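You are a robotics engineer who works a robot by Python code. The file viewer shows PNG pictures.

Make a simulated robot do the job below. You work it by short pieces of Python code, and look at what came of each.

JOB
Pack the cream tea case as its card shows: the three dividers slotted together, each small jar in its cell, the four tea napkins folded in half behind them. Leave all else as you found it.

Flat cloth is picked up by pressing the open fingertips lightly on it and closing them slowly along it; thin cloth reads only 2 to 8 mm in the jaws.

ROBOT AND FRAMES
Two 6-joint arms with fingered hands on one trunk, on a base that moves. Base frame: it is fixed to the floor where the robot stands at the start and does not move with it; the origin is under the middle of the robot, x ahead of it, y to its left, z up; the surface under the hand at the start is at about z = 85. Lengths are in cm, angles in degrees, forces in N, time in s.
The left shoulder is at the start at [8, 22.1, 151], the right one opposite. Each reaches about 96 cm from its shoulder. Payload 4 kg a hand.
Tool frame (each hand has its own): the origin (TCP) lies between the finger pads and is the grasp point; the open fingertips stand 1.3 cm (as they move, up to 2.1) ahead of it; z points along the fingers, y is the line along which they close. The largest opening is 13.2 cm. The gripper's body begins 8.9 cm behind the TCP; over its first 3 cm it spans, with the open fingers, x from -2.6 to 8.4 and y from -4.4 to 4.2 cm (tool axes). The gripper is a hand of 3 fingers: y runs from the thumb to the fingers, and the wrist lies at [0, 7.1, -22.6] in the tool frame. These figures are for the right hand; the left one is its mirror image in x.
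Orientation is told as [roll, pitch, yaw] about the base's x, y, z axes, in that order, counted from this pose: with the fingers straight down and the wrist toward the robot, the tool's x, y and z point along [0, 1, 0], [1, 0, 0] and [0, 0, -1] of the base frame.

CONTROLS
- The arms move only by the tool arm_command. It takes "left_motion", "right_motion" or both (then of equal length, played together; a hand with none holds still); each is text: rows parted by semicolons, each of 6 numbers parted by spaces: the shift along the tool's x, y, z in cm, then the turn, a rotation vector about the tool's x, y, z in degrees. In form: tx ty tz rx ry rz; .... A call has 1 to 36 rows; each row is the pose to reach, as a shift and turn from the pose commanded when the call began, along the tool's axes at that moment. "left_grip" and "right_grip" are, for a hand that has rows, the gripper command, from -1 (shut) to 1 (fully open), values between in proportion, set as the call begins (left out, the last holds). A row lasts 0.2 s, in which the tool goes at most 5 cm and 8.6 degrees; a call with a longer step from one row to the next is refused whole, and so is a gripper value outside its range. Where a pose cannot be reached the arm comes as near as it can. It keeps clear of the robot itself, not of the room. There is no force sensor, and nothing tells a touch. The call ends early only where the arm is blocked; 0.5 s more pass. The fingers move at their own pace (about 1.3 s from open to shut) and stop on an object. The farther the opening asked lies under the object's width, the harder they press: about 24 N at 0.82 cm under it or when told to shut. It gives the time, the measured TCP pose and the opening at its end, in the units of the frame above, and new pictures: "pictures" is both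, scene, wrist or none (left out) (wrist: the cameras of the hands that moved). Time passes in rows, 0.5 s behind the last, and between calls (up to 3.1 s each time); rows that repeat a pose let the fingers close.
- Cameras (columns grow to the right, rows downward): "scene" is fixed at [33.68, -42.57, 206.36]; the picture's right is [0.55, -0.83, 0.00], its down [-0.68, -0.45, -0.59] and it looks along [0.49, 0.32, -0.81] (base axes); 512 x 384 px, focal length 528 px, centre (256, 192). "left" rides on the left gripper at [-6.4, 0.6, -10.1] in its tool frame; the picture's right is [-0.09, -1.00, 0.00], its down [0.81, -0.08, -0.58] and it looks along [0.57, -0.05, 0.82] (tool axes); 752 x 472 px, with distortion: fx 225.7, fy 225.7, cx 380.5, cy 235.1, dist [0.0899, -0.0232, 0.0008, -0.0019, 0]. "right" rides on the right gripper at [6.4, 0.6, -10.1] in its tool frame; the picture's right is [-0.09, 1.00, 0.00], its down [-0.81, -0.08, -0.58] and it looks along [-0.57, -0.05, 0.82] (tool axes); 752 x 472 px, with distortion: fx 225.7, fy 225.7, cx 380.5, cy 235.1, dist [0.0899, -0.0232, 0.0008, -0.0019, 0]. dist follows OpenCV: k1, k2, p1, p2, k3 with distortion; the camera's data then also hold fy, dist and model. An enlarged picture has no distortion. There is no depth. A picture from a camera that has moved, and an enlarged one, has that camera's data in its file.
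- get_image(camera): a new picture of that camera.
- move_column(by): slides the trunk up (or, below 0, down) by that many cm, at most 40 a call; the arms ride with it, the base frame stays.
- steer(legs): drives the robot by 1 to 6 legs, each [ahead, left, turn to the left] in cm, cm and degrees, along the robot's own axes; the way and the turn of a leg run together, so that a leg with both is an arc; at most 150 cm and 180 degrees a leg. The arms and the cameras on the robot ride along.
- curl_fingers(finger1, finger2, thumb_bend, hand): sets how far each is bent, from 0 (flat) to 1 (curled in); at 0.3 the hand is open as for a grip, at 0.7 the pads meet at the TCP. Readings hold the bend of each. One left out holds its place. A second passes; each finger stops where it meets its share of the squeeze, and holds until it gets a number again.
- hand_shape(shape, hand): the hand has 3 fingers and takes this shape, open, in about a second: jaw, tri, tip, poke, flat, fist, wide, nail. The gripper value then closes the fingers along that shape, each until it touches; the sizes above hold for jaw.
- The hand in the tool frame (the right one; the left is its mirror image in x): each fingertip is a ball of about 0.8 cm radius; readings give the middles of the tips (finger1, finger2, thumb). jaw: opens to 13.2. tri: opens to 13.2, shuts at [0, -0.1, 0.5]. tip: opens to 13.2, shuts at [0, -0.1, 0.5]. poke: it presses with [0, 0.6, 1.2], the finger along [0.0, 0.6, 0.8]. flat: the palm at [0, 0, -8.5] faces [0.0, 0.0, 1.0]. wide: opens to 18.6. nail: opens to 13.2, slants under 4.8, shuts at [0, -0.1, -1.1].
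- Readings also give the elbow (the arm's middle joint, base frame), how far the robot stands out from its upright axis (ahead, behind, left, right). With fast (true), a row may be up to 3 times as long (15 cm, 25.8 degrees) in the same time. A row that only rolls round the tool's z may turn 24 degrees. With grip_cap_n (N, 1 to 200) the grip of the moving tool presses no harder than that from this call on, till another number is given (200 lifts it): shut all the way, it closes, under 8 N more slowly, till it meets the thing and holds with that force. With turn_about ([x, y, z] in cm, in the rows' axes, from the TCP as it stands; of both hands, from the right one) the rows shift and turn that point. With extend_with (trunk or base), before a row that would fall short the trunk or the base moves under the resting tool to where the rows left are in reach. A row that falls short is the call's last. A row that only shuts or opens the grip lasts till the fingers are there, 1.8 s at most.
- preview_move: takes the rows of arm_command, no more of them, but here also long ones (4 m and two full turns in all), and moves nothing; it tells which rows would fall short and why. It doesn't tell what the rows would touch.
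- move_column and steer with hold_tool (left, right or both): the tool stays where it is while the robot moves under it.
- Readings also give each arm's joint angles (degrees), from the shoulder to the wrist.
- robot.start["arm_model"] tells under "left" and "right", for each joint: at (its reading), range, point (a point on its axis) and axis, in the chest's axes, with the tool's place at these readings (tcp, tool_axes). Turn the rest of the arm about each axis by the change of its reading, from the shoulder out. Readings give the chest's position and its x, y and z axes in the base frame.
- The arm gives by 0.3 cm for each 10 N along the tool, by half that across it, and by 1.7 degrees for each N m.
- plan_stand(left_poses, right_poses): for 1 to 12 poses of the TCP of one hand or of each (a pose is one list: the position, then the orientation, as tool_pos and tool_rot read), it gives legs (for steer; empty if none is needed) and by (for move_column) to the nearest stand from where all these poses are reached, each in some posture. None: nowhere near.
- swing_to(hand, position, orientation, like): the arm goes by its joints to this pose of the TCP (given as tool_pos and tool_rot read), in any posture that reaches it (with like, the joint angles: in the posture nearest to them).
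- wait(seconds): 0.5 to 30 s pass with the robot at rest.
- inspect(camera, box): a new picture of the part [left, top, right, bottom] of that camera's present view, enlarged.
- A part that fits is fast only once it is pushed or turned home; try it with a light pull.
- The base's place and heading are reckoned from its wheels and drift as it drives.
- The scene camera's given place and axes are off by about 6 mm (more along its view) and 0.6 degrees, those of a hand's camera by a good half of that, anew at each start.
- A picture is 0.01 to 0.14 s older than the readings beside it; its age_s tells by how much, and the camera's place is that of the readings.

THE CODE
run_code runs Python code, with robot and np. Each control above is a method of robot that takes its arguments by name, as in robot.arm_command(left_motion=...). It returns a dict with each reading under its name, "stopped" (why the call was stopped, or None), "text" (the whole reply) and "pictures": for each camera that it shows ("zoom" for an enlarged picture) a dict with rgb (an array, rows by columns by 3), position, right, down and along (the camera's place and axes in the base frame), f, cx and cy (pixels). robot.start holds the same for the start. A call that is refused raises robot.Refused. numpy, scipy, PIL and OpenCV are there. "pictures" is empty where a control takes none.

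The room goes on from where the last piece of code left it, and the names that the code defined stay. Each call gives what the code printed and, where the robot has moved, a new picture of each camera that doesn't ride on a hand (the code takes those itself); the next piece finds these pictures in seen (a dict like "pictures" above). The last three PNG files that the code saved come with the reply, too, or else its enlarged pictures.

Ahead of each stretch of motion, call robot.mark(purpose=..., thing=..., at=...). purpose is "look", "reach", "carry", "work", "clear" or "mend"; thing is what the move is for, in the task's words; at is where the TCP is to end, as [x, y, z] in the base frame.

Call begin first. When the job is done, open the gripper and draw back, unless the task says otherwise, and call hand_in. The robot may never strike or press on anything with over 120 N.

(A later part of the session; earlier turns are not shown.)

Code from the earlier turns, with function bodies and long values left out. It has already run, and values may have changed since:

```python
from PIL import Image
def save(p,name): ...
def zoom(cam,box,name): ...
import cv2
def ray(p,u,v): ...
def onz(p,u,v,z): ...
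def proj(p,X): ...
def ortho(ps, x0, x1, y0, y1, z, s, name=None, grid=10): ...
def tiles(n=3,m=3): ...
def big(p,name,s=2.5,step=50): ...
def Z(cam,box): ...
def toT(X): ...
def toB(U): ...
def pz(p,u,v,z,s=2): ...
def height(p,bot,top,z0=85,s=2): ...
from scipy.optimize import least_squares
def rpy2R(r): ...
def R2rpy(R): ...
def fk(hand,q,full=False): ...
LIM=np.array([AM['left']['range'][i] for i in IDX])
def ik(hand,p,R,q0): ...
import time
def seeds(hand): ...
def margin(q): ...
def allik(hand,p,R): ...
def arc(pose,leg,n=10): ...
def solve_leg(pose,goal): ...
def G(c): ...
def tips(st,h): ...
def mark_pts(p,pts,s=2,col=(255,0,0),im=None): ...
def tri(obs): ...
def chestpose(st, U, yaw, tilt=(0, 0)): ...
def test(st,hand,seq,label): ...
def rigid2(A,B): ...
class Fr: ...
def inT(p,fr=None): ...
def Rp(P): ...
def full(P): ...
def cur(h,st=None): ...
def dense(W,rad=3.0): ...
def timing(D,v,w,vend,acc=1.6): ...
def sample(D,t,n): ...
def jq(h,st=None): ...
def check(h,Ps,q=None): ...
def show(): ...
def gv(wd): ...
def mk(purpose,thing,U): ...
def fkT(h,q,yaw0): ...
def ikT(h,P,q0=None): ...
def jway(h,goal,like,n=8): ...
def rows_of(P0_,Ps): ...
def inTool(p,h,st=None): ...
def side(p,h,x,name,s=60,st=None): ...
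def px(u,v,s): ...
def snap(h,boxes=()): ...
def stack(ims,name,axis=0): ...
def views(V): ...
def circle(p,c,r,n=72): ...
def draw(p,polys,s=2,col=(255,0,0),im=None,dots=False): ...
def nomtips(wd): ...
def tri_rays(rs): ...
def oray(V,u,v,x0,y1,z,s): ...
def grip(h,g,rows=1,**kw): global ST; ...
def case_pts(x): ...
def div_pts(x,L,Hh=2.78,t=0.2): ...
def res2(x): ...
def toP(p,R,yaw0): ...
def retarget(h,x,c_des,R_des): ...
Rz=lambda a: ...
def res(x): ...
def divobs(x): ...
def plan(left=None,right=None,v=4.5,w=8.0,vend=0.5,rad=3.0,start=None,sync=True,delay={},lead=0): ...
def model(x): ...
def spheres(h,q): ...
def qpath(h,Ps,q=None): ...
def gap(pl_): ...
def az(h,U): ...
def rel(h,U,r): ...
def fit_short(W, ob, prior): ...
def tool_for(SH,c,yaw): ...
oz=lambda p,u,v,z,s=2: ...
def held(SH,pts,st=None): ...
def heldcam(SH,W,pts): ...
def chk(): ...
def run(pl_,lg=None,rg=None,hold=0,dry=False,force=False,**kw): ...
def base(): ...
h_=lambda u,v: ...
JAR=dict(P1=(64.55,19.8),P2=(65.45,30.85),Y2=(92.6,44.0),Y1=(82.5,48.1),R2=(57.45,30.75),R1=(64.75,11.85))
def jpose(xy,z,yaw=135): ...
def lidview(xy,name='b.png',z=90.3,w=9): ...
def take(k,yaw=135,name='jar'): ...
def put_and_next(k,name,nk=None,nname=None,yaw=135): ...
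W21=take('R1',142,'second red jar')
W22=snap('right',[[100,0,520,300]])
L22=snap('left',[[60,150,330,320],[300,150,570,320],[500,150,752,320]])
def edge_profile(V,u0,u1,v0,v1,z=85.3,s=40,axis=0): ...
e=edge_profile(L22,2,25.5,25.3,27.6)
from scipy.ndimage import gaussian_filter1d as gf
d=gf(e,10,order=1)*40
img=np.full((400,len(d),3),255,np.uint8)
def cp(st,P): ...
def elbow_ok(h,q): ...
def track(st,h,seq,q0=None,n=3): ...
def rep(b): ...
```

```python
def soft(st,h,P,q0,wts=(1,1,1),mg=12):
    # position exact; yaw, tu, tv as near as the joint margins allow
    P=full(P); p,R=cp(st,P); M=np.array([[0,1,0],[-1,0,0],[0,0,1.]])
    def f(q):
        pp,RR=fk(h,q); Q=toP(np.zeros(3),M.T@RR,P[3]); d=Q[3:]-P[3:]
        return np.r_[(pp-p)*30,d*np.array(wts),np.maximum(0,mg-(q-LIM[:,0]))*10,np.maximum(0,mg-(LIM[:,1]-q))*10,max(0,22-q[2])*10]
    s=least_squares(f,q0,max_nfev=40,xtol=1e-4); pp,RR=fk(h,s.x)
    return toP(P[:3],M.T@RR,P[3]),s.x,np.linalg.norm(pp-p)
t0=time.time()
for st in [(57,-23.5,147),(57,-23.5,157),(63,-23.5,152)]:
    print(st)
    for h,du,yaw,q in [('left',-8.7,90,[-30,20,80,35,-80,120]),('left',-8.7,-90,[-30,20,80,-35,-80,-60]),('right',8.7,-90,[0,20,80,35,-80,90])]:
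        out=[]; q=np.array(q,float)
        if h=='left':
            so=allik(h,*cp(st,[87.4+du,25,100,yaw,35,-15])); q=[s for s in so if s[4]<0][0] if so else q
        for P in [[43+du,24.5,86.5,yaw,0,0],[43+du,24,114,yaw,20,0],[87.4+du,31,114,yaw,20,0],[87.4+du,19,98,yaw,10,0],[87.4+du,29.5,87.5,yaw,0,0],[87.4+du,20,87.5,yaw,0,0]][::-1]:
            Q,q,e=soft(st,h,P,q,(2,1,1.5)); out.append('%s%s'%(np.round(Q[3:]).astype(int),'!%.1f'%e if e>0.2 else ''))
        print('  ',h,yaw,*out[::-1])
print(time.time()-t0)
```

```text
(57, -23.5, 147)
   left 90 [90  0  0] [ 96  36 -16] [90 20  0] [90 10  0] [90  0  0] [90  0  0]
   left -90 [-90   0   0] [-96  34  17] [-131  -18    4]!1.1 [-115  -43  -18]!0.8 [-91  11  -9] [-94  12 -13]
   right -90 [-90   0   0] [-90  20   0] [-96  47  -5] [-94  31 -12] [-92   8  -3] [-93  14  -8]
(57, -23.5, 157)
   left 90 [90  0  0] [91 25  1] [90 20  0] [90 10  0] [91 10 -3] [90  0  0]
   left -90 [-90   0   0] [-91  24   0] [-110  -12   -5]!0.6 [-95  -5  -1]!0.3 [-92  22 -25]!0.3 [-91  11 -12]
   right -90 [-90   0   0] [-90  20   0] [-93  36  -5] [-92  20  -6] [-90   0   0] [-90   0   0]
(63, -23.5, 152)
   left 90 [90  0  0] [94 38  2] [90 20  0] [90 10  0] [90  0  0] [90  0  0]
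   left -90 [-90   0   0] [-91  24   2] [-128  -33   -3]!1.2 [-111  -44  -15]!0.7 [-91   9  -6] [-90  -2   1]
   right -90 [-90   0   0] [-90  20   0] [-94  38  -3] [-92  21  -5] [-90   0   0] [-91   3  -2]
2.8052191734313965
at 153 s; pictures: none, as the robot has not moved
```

```python
mk('reach','cream napkin',[51.05,24.2,86.4])
ST=robot.move_column(by=6); show()
ST=robot.steer(legs=[[0.2,7.8,0]]); show(); base()
GL=[35.3,24.7,91,90]; GR=[51.05,24.25,91,-90]
print(ikT('left',GL),ikT('right',GR))
Wl=jway('left',GL,[0,0,100,40,-95,85]); Wr=jway('right',GR,[-35,5,90,35,-75,115]); print(np.array(Wl)); print(np.array(Wr))
p=plan(left=Wl,right=Wr); print(gap(p)); run(p,dry=True)
```

```text
t 154.4 stopped None | L [ 22.04  19.92 105.94 -99.7   -0.13  -0.18] 4.39 | R [ 81.1    6.1   99.08 134.7   -0.21  -0.21] 5.36
t 156.4 stopped None | L [ 14.19  20.25 105.95 -99.7   -0.13  -0.18] 4.39 | R [ 73.25   6.37  99.12 134.6   -0.28  -0.14] 5.36
base [ 57.34 -23.61   0.  ] 90.5 chest z 152.69
[array([   9.23,    2.92,   90.72, -139.98,   98.76,  -95.38]), array([  9.22,   2.91,  90.77,  40.02, -98.76,  84.65])] [array([-28.05,   9.11,  83.25,  35.75, -73.77, 113.89]), array([ -28.04,    9.11,   83.25, -144.25,   73.77,  -66.11])]
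[[ 18.87  25.57 104.16 -83.03  16.59 -10.31]
 [ 22.42  30.29 103.37 -62.24  31.86 -15.51]
 [ 24.6   33.67 102.76 -37.09  44.04 -14.04]
 [ 25.73  35.41 101.43  -8.68  49.86  -6.65]
 [ 26.62  35.31  99.02  20.32  46.8    2.38]
 [ 28.17  33.31  95.82  47.11  35.51   7.81]
 [ 31.03  29.58  92.77  70.28  18.97   6.94]
 [ 35.3   24.7   91.    90.     0.     0.  ]]
[[ 66.01  10.5   97.24 114.59   9.67  17.81]
 [ 60.56  15.5   96.83  90.2   22.65  29.54]
 [ 57.4   20.51  96.92  60.91  37.09  31.96]
 [ 56.28  24.77  96.49  27.77  47.81  24.23]
 [ 56.24  27.46  95.06  -6.28  48.93  10.77]
 [ 56.    28.08  92.93 -37.96  38.89  -0.64]
 [ 54.45  26.74  91.13 -65.74  21.09  -4.62]
 [ 51.05  24.25  91.   -90.     0.     0.  ]]
[24.6 24.4 24.2 24.1 23.9 23.8 23.8 23.8 23.8 23.7 23.5 23.5 23.4 23.3 22.9 22.1 21.3 20.6 19.6 18.5 17.6 16.7 16.  15.3 14.8 14.2 13.5 12.8 12.3
 11.4  9.8  8.2  6.8  5.8  5.1  4.8]
left 36 {'margin': np.float64(15.7), 'err': np.float64(0.0), 'jump': 7, 'q': array([  9.,   3.,  91.,  40., -99.,  85.])}
right 36 {'margin': np.float64(15.6), 'err': np.float64(0.0), 'jump': 8, 'q': array([-28.,   9.,  83.,  36., -74., 114.])}
every row is in reach
left fingertips at the last pose, as now bent (base frame): [[79.5, 1.6, 90.6], [78.9, -0.8, 90.6], [85.1, -1.1, 90.7]]
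right fingertips at the last pose, as now bent (base frame): [[101.0, -4.6, 90.5], [100.3, -6.9, 90.5], [93.8, -3.9, 90.6]]
at 156 s; pictures: scene
```

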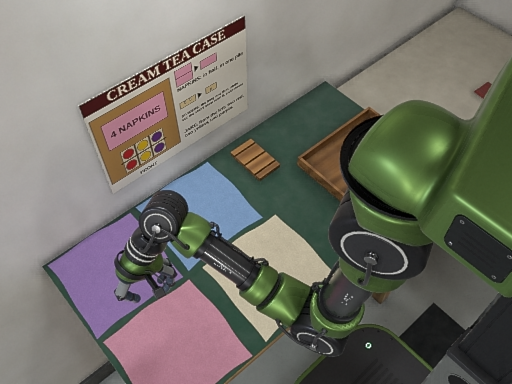

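```python
run(p,lg=gv(1.5),rg=gv(1.5))
def curl(h,f,t=None):
    global ST
    a=dict(finger1=f,finger2=f,hand=h)
    if t is not None: a['thumb_bend']=t
    ST=robot.curl_fingers(**a); print(h,ST[h+'_fingertips'],ST[h+'_width'],ST[h+'_bend'])
curl('left',0.52,0.7); curl('right',0.52,0.7); show()
NL=snap('left',[[200,100,560,330]]); NR=snap('right',[[200,100,560,330]])
stack([NL['p'],NR['p']],'a.png')
stack([ortho(views(V),25,61,15,35,85.3,25,grid=1) for V in (NL,NR)],'b.png',1)
```

```text
t 164.8 stopped None | L [35.23 24.69 90.98 89.9   0.2   0.3 ] 1.54 | R [ 51.06  24.13  90.97 -89.8    0.1   -0.1 ] 1.54
left [[-1.12, 3.4, 0.49], [1.2, 3.36, 0.41], [-0.01, -0.84, 0.42]] 2.94 [0.54, 0.54, 0.7]
right [[1.15, 3.77, 0.57], [-1.18, 3.59, 0.49], [0.0, -0.91, 0.41]] 3.29 [0.52, 0.52, 0.7]
t 168.1 stopped None | L [35.23 24.69 90.98 89.9   0.2   0.3 ] 3.33 | R [ 51.07  24.14  90.97 -89.8    0.2   -0.1 ] 3.29
at 168 s; pictures: scene, a.png, b.png
```

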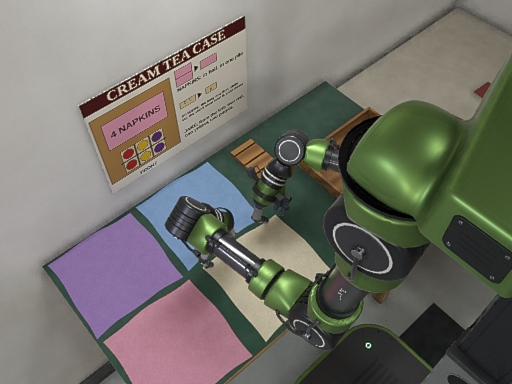

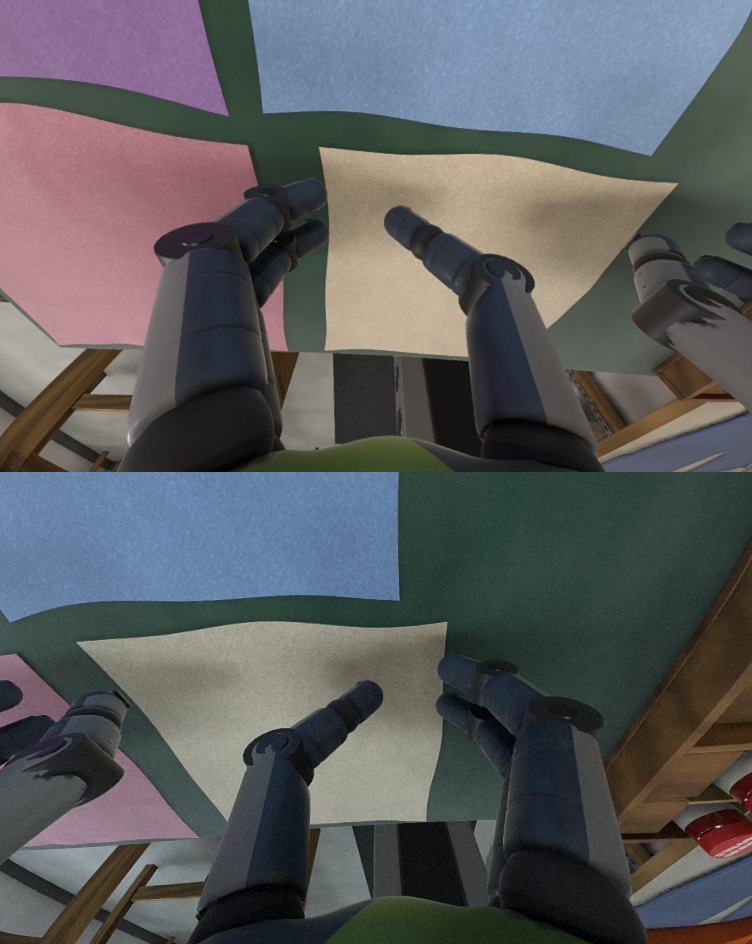

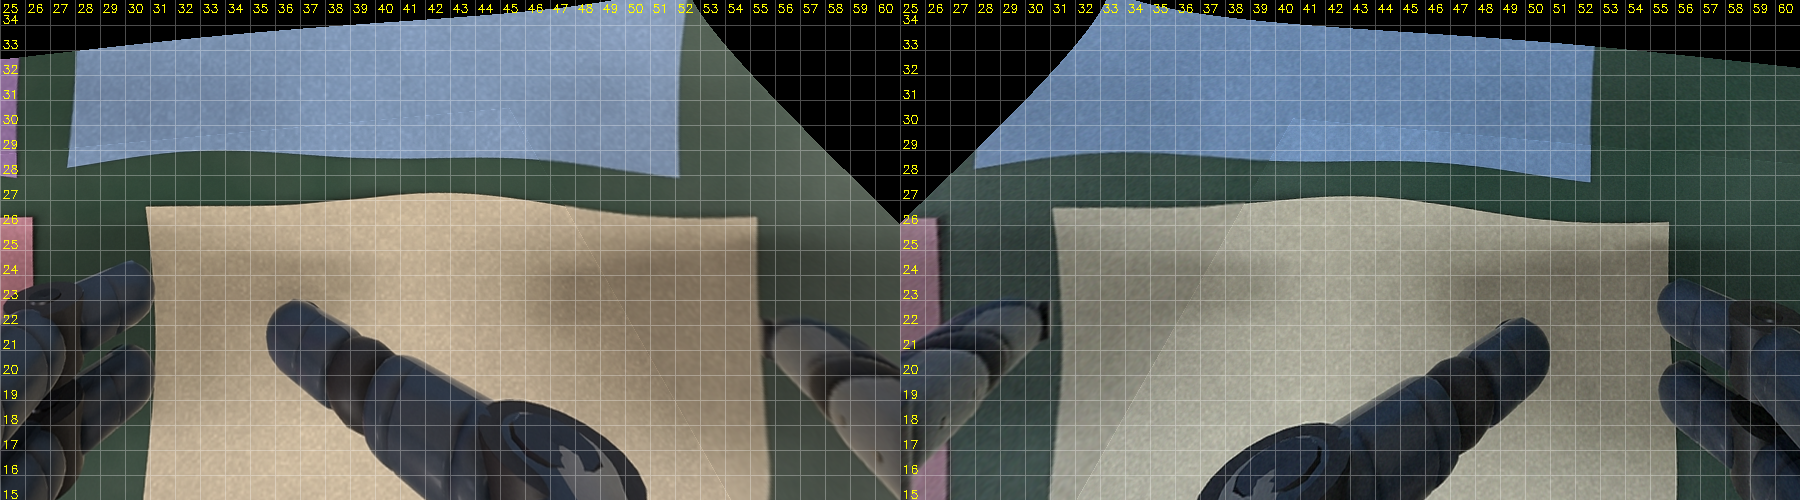

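```python
run(plan(left=[[35.45,24.75,86.3,90,0,0]],right=[[51.3,24.2,86.3,-90,0,0]],v=1.8,vend=0.25))
print(ST['left_fingertips'],ST['right_fingertips'])
def pair(name='a.png',box=(270,120,500,290)):
    A=snap('left',[list(box)]); B=snap('right',[[752-box[2],box[1],752-box[0],box[3]]]); stack([np.vstack([V['p']['rgb'],V['z'][0]['rgb']]) for V in (A,B)],name,1); return A,B
A1,B1=pair()
```

```text
t 169.5 stopped None | L [35.48 24.73 86.5  90.    0.1  -0.2 ] 3.33 | R [ 51.21  24.22  86.5  -90.2    0.2   -0.2 ] 3.29
[[-1.17, 3.8, 0.47], [1.19, 3.77, 0.53], [-0.01, -0.84, 0.42]] [[1.2, 3.69, 0.43], [-1.21, 3.78, 0.55], [0.0, -0.91, 0.41]]
at 170 s; pictures: scene, a.png
```

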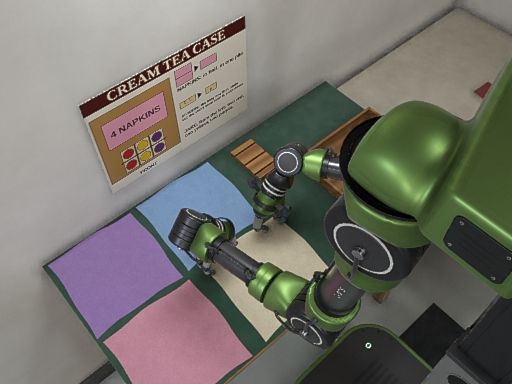

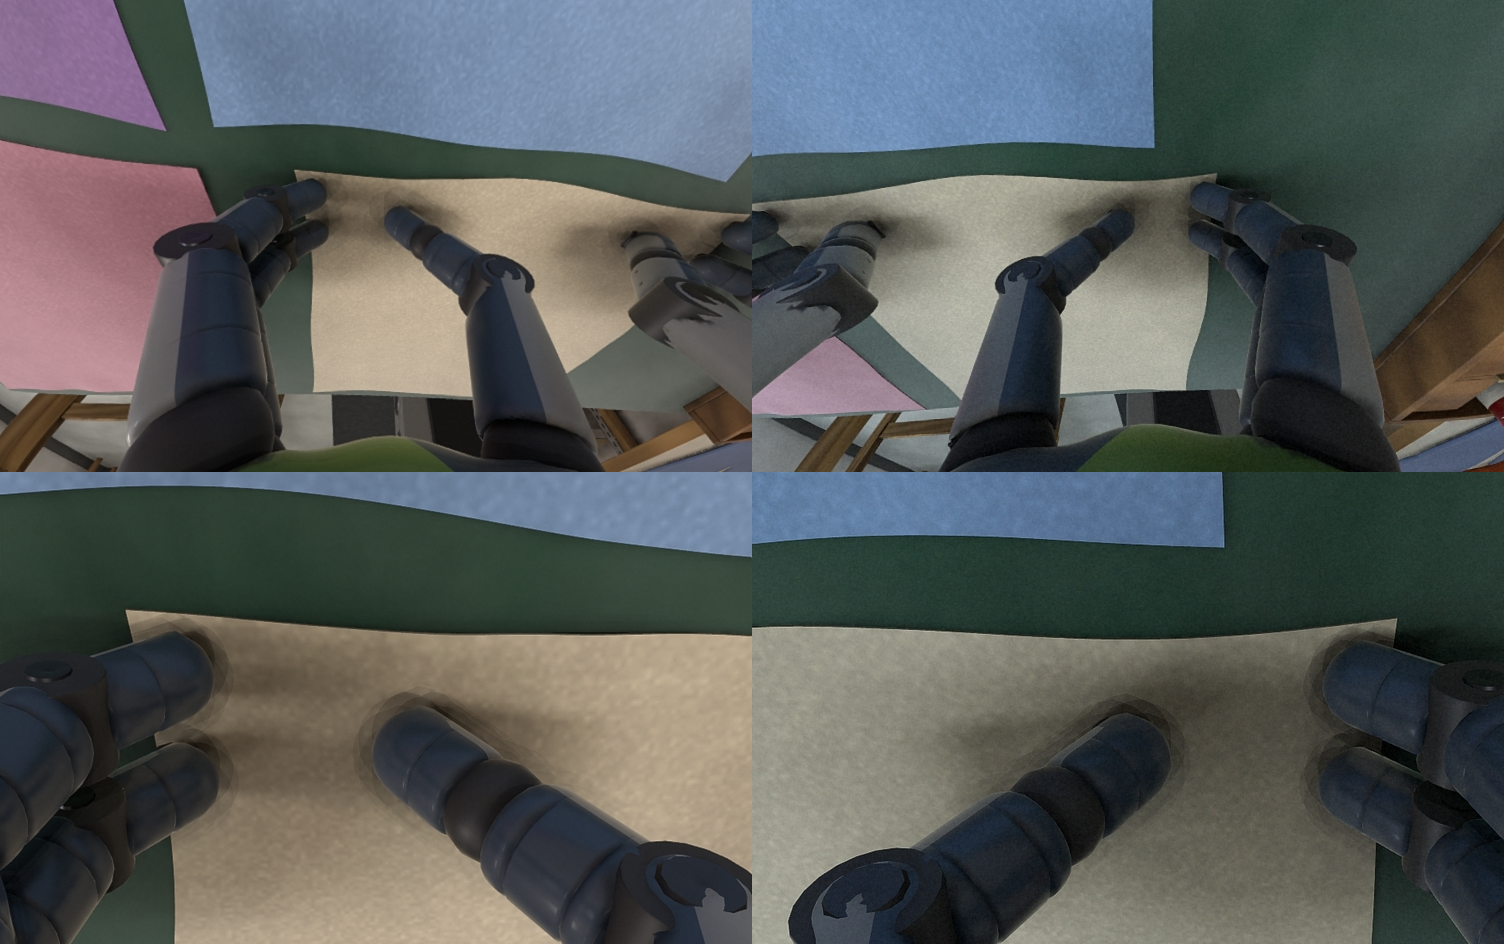

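```python
mk('work','cream napkin',[35.45,24.75,86.4])
curl('left',0.61); show()
A2,B2=pair()
```

```text
left [[-1.17, 2.67, 0.62], [1.22, 3.03, 0.65], [-0.01, -0.84, 0.42]] 2.3 [0.58, 0.56, 0.7]
t 170.9 stopped None | L [35.31 24.76 86.56 90.1   0.1   0.1 ] 2.3 | R [ 51.21  24.22  86.49 -90.3    0.2   -0.3 ] 3.29
at 171 s; pictures: scene, a.png
```

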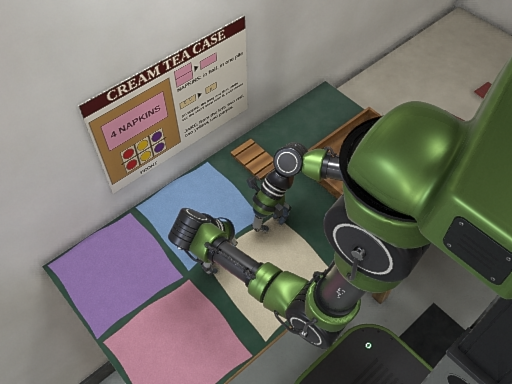

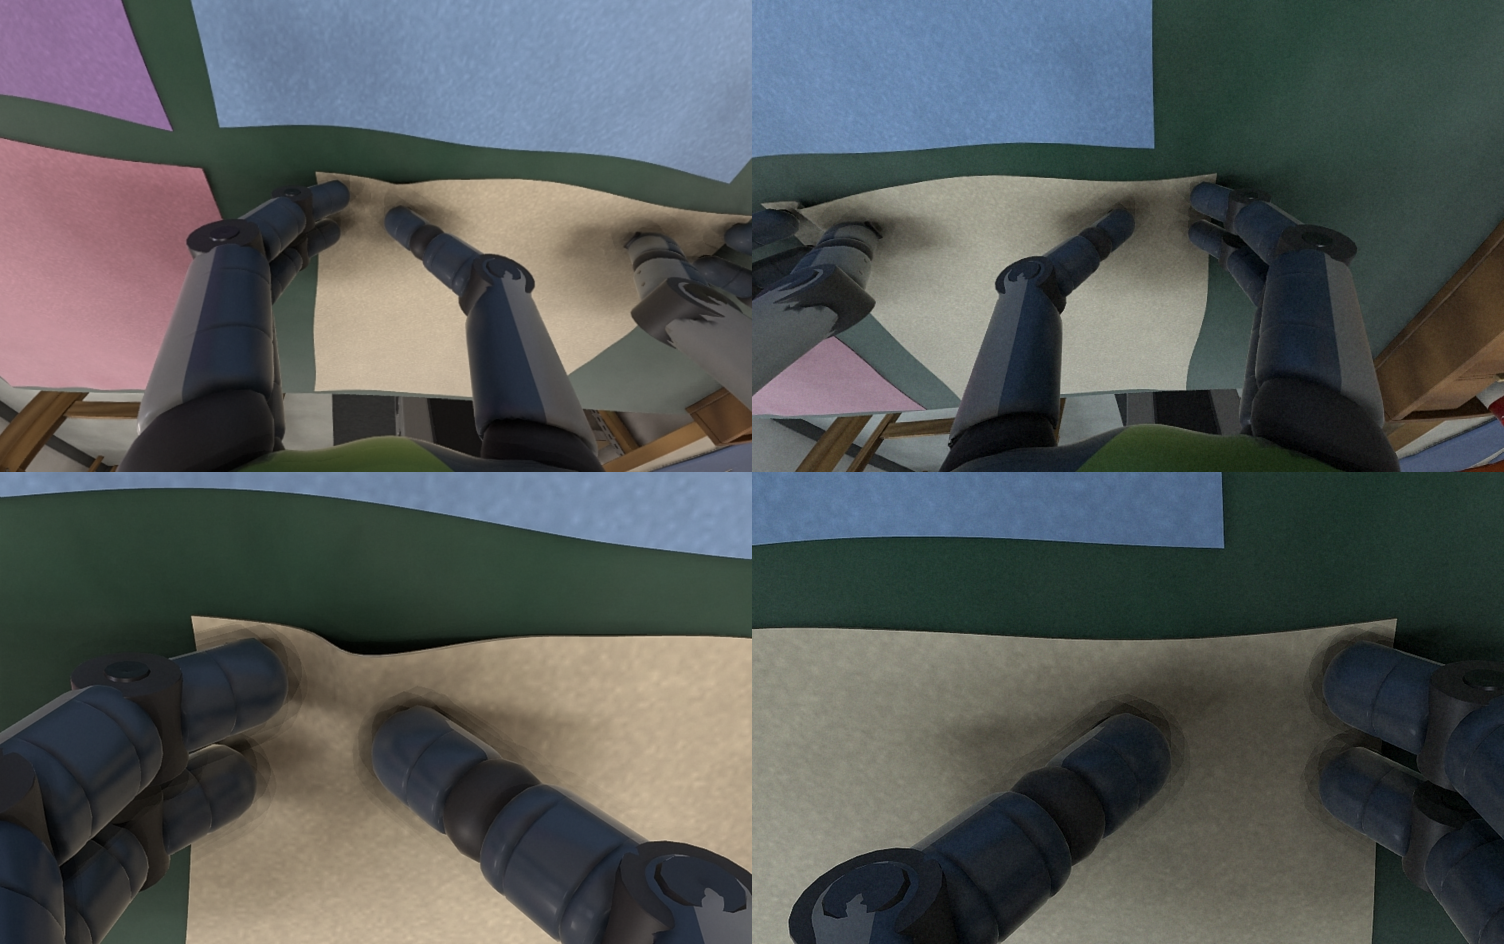

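```python
curl('left',0.70); curl('right',0.70); show()
A3,B3=pair()
```

```text
left [[-1.28, 1.32, 0.57], [1.18, 2.85, 0.82], [-0.01, -0.84, 0.42]] 1.03 [0.66, 0.57, 0.7]
right [[1.26, 3.4, 0.8], [-1.2, 3.31, 0.78], [0.0, -0.91, 0.41]] 2.9 [0.54, 0.54, 0.7]
t 174.3 stopped None | L [35.41 24.77 86.71 90.    0.1   0.3 ] 0.6 | R [ 51.51  24.23  86.75 -90.4    0.19  -1.  ] 2.9
at 174 s; pictures: scene, a.png
```

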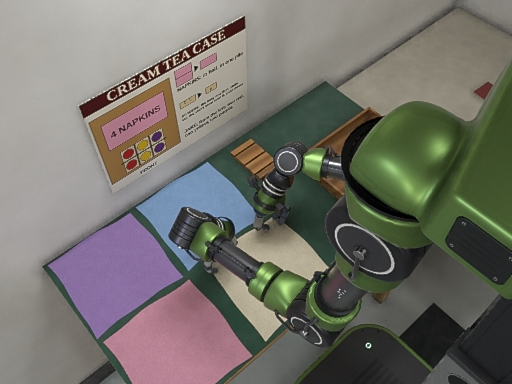

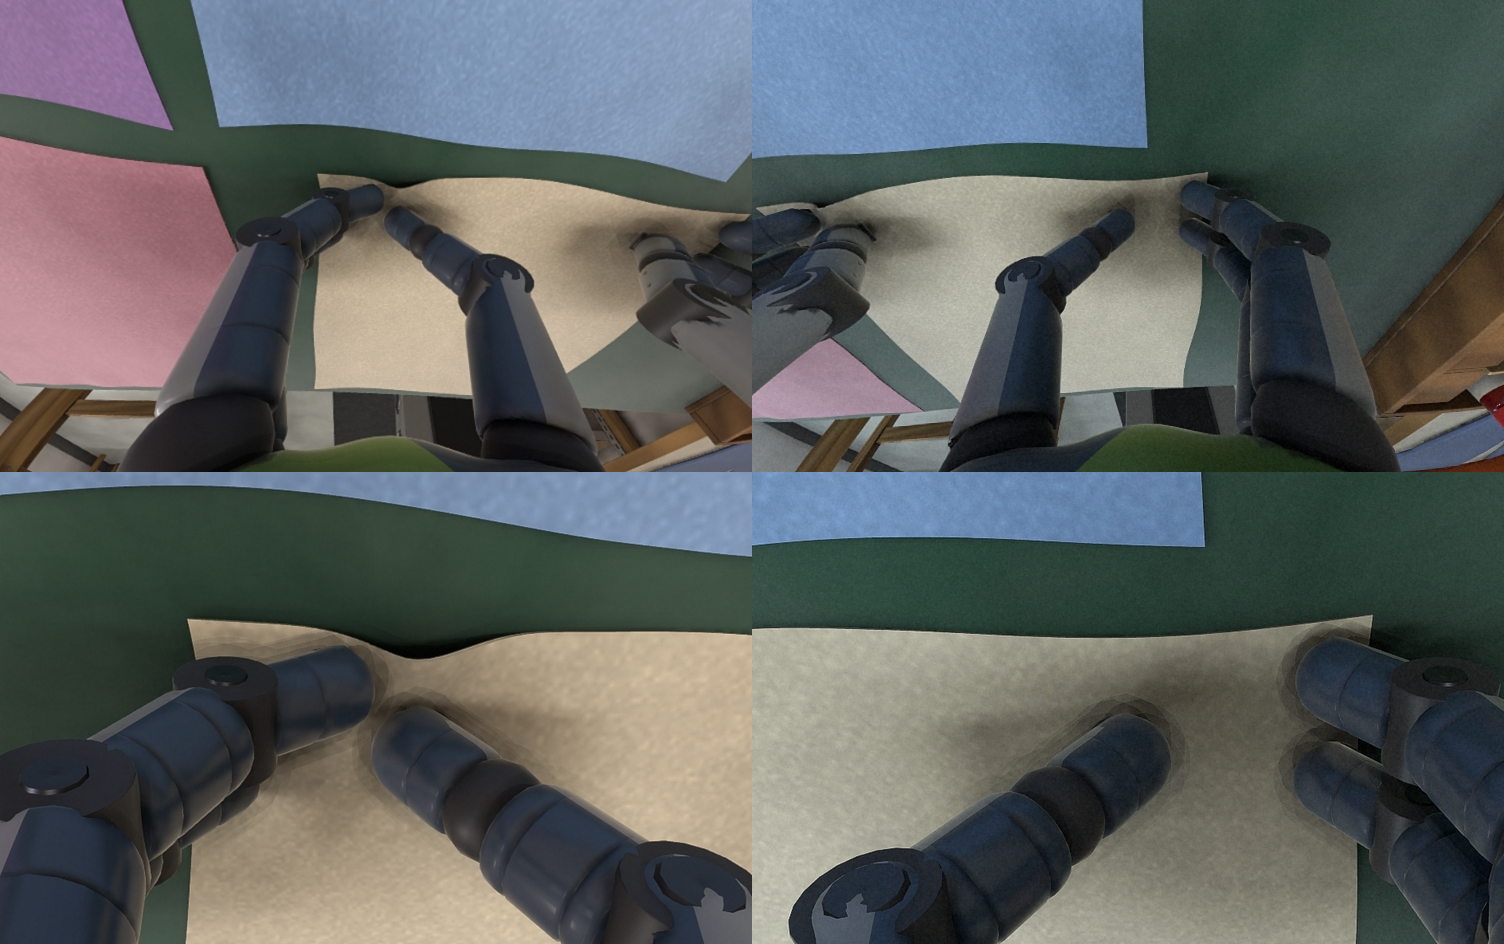

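```python
mk('mend','cream napkin (pinch stalled)',[51.3,24.2,86.5])
ST=robot.arm_command(right_motion='0 0 -0.15 0 0 0',grip_cap_n=30); show(); print(ST['right_fingertips'])
curl('right',0.70); show()
A4,B4=pair()
```

```text
t 175.2 stopped None | L [35.39 24.77 86.71 90.   -0.    0.3 ] 0.6 | R [ 51.35  24.29  86.73 -90.4    0.3   -0.5 ] 1.59
[[1.28, 1.93, 0.78], [-1.17, 1.05, 0.6], [0.0, -0.91, 0.41]]
right [[1.15, 0.93, 0.66], [-1.22, 0.76, 0.54], [0.0, -0.91, 0.41]] 0.71 [0.69, 0.7, 0.7]
t 176.3 stopped None | L [35.36 24.77 86.7  90.   -0.    0.3 ] 0.57 | R [ 51.26  24.2   86.54 -90.2    0.1   -0.1 ] 0.71
at 176 s; pictures: scene, a.png
```

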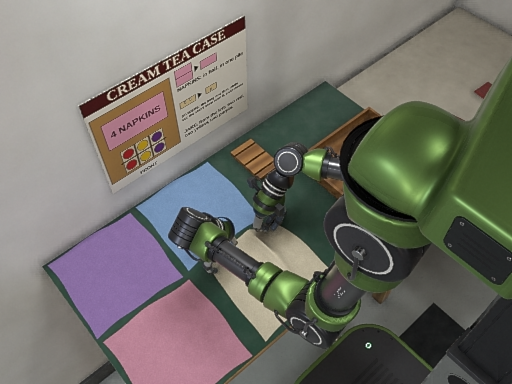

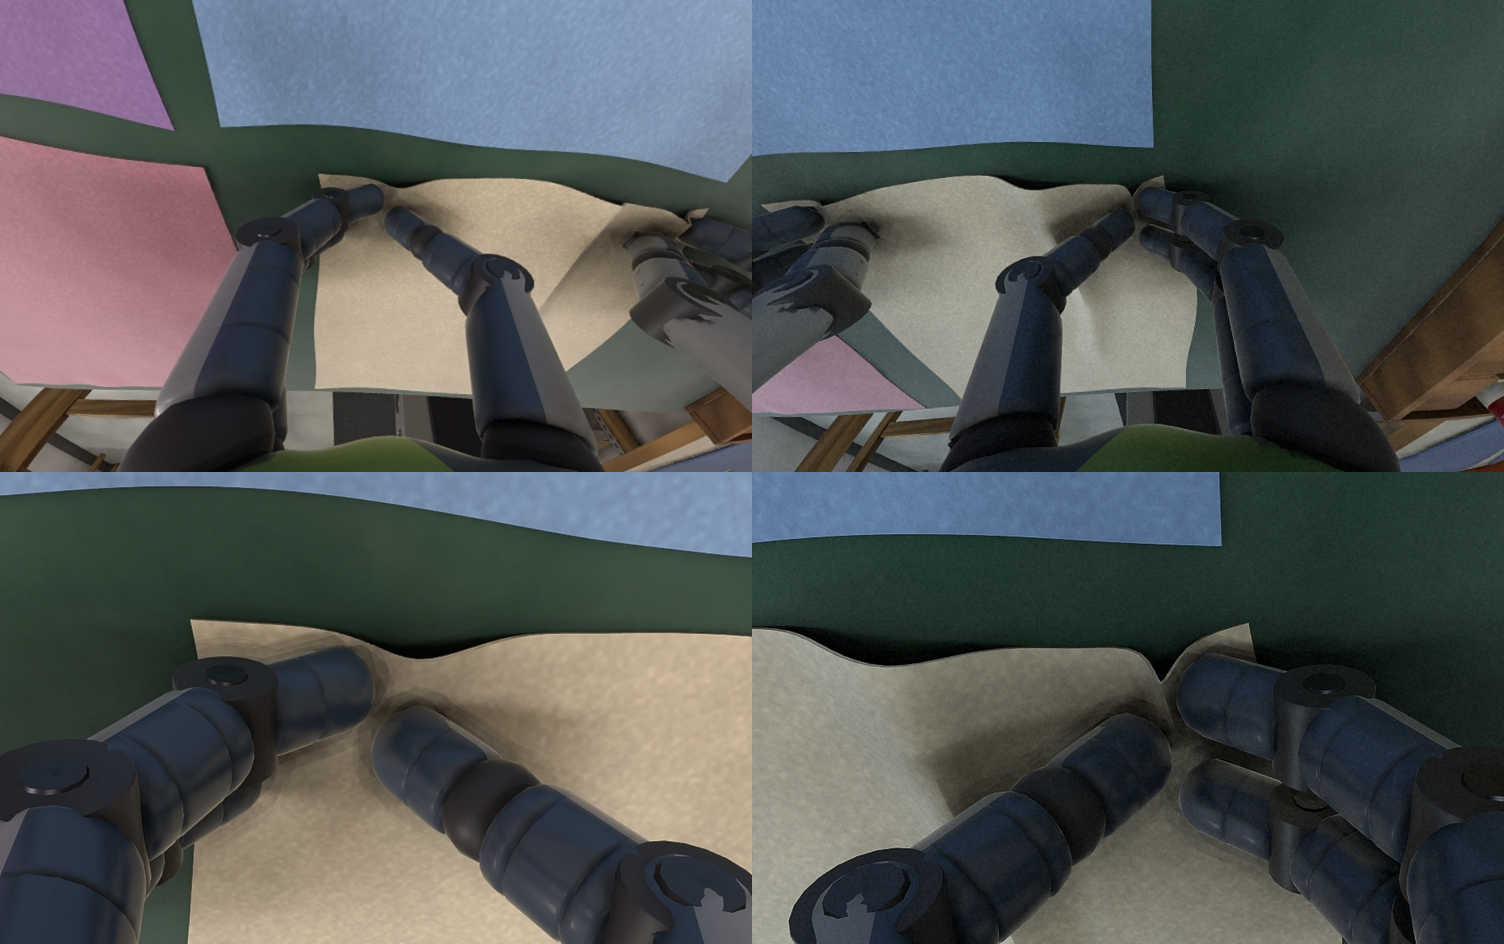

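```python
a=Z('right',[345,165,435,255]); b=Z('left',[610,190,752,280]); c=Z('left',[320,160,440,250]); d=Z('right',[0,185,140,275])
stack([np.vstack([a['rgb'],b['rgb']]),np.vstack([c['rgb'],d['rgb']])],'a.png',1)
```

```text
at 176 s; pictures: a.png
```

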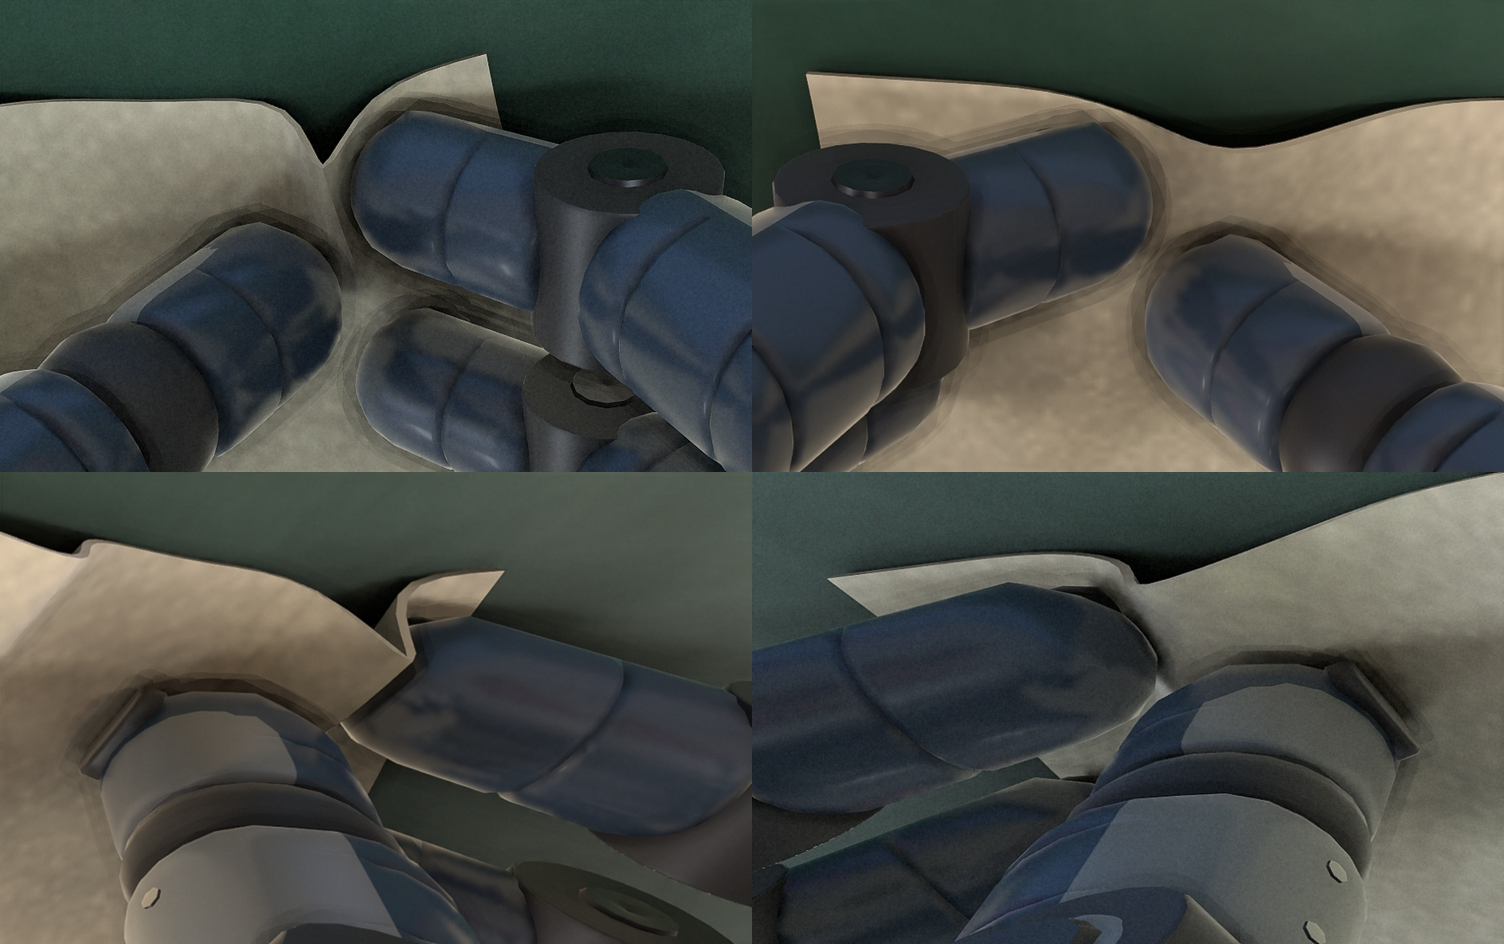

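```python
grip('right',-1,grip_cap_n=24)
run(plan(left=[[35.2,24.75,88.3,90,0,0]],right=[[51.2,24.2,88.5,-90,0,0]],v=1.0),lg=gv(5.5))
A5,B5=pair()
```

```text
t 177.2 stopped None | L [35.36 24.77 86.71 90.   -0.    0.3 ] 0.57 | R [ 51.26  24.17  86.61 -90.3    0.2   -0.1 ] 0.0
[[1.16, 0.61, 0.65], [-1.17, 0.16, 0.54], [0.04, -0.38, 0.49]]
t 178.9 stopped None | L [35.31 24.72 87.93 90.    0.   -0.3 ] 5.45 | R [ 51.21  24.19  88.43 -89.7   -0.3    0.3 ] 0.0
at 179 s; pictures: scene, a.png
```

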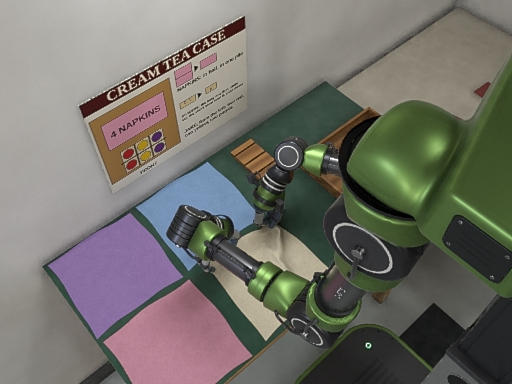

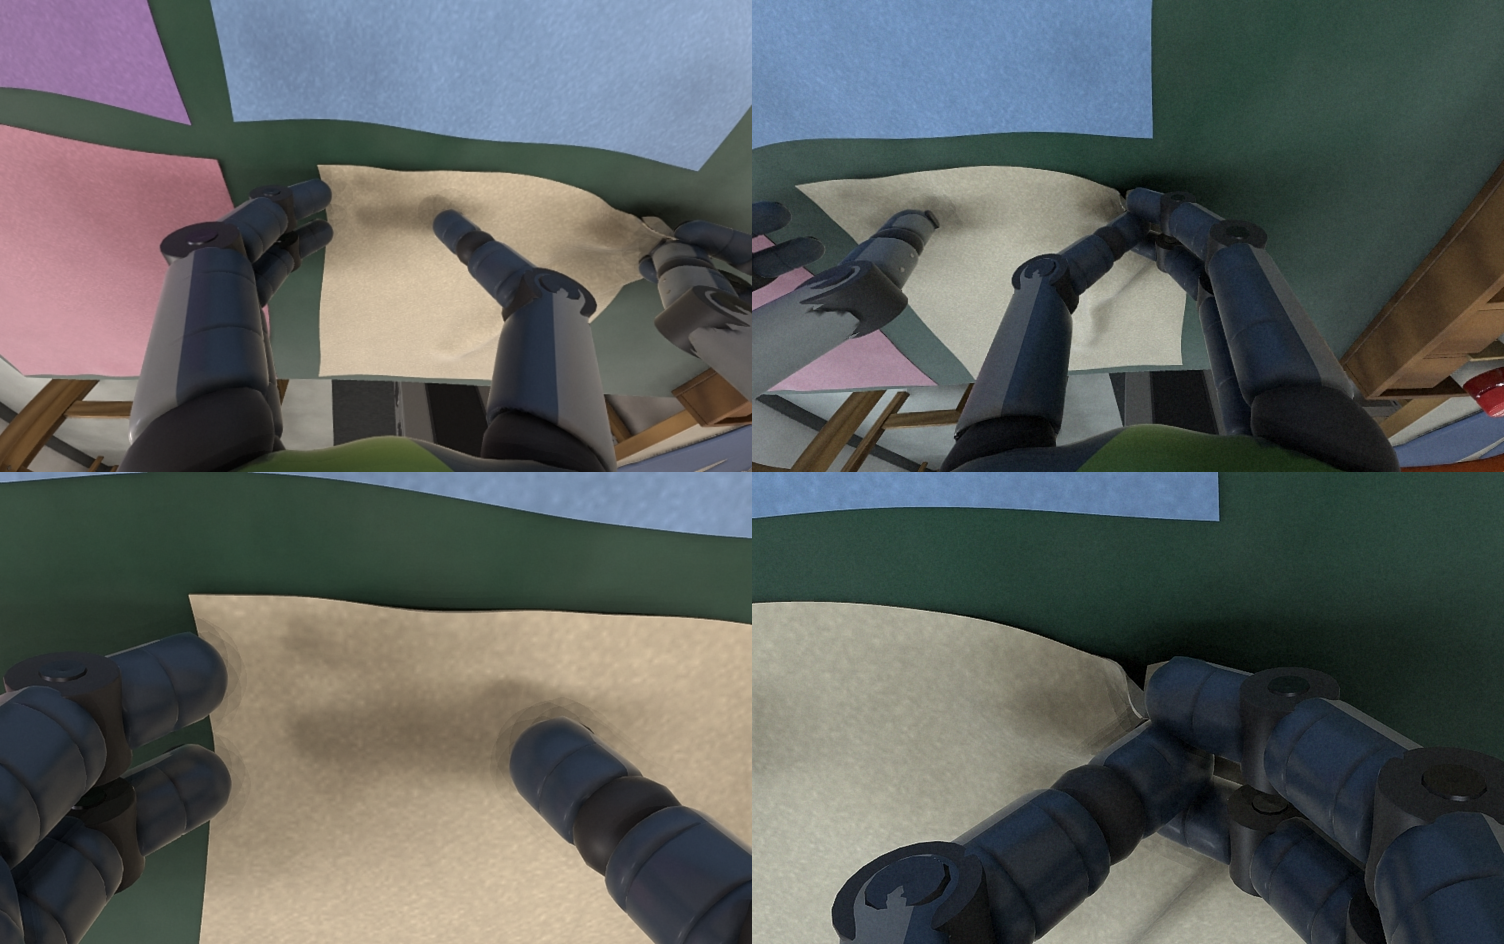

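```python
a=Z('right',[345,165,435,255]); b=Z('left',[600,190,752,290])
stack([np.vstack([a['rgb'],b['rgb']])],'a.png',1)
ortho(views(A5),27,50,17,31,85.15,40,'b.png',grid=1); print(ST['right_fingertips'],ST['left_fingertips'])
```

```text
[[1.18, 0.47, 0.51], [-1.2, 0.0, 0.5], [-0.06, -0.09, 0.25]] [[-1.18, 3.56, 0.57], [1.13, 3.49, 0.46], [0.05, -3.6, 0.31]]
at 179 s; pictures: a.png, b.png
```

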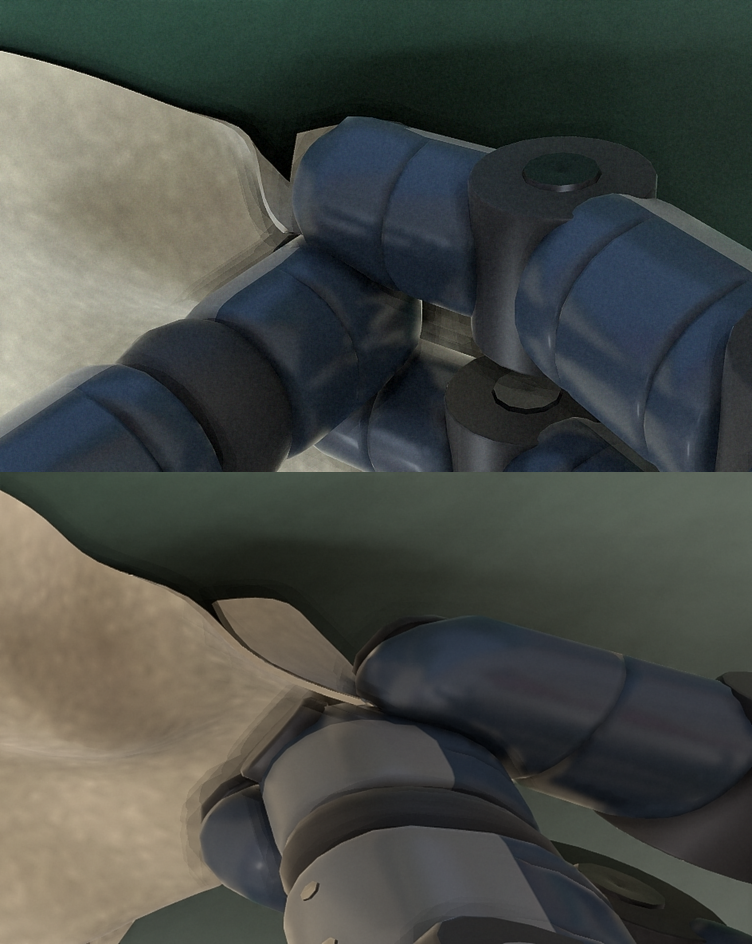

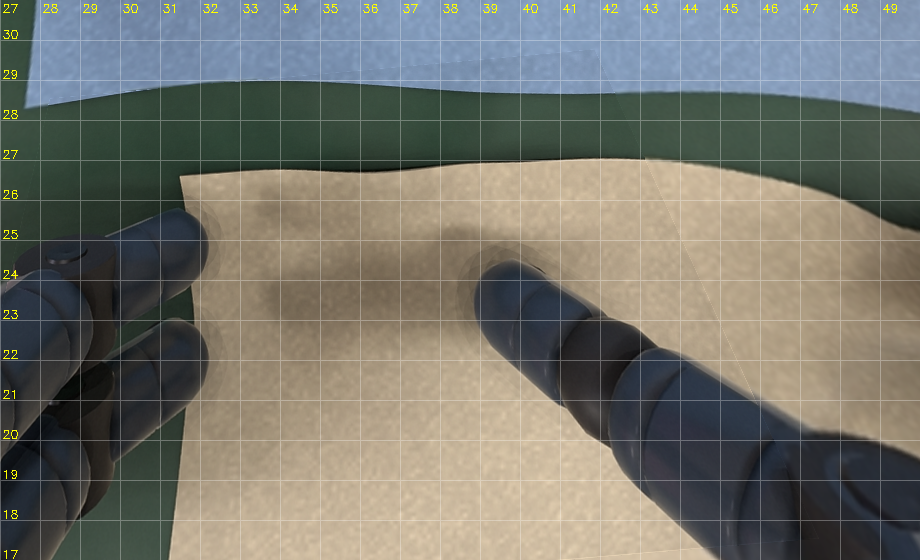

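```python
mk('mend','cream napkin (pinch the left corner anew)',[36.0,24.7,86.5])
run(plan(left=[[36.0,24.7,87.3,90,0,-0.7],[36.0,24.7,86.43,90,0,-0.7]],right=[[51.2,24.2,87.6,-90,0,0]],v=0.8,vend=0.2,rad=0.4))
grip('left',gv(0.5),grip_cap_n=24)
A6,B6=pair()
```

```text
t 179.9 stopped None | L [36.04 24.72 86.55 90.   -0.1  -1.  ] 5.45 | R [ 51.22  24.27  87.66 -90.2    0.     0.  ] 0.0
t 180.7 stopped None | L [36.04 24.76 86.53 90.    0.   -0.9 ] 2.0 | R [ 51.25  24.28  87.61 -90.2    0.     0.  ] 0.0
[[-1.2, 2.95, 0.48], [1.18, 1.47, 0.57], [-0.02, -1.54, 0.45]]
at 181 s; pictures: scene, a.png
```

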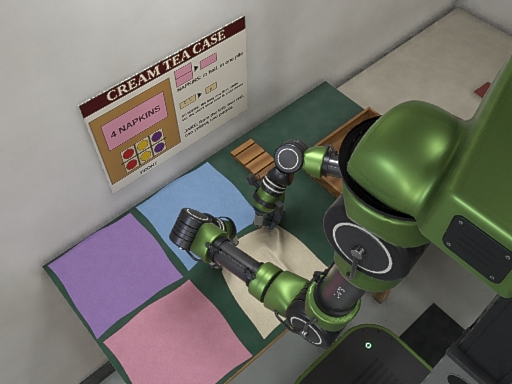

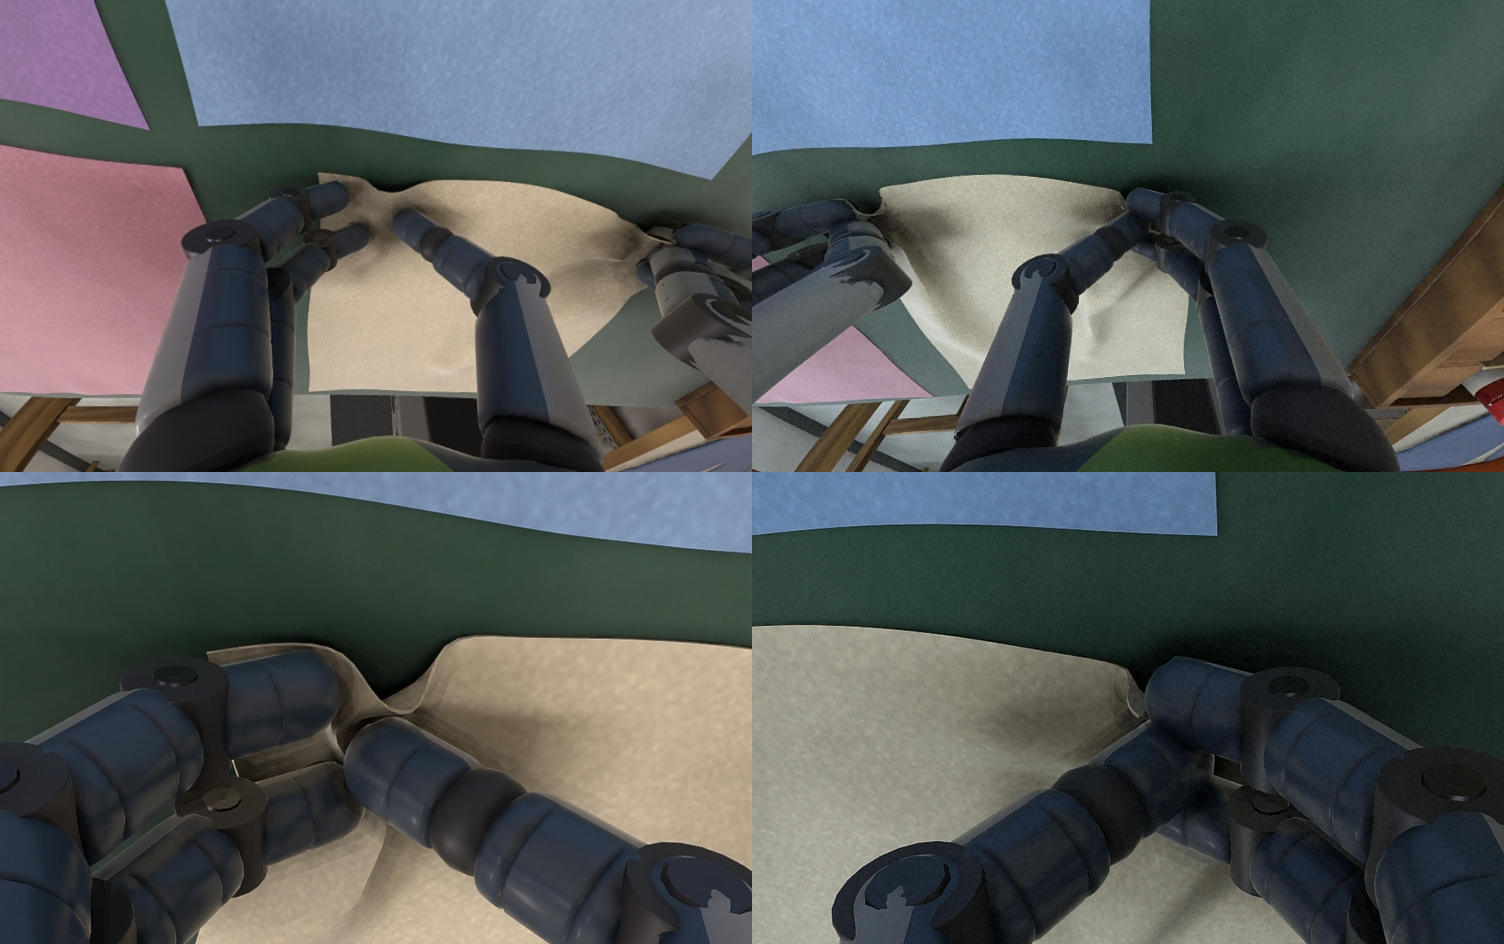

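```python
ST=robot.arm_command(left_motion='0 0 -0.15 0 0 0',left_grip=-1,grip_cap_n=12); show(); print(ST['left_fingertips'],ST['right_fingertips'])
a=Z('right',[345,165,435,255]); b=Z('left',[600,190,752,290]); c=Z('left',[320,160,440,250]); d=Z('right',[0,185,160,285])
stack([np.vstack([c['rgb'],d['rgb']]),np.vstack([a['rgb'],b['rgb']])],'a.png',1)
```

```text
t 182.3 stopped None | L [35.95 24.66 86.57 90.   -0.1  -1.1 ] 0.46 | R [ 51.25  24.27  87.61 -90.2    0.1   -0.  ] 0.0
[[-1.19, 0.85, 0.24], [1.15, 0.5, 0.23], [-0.02, 0.0, -0.06]] [[1.18, 0.47, 0.51], [-1.2, 0.0, 0.5], [-0.06, -0.09, 0.25]]
at 182 s; pictures: scene, a.png
```

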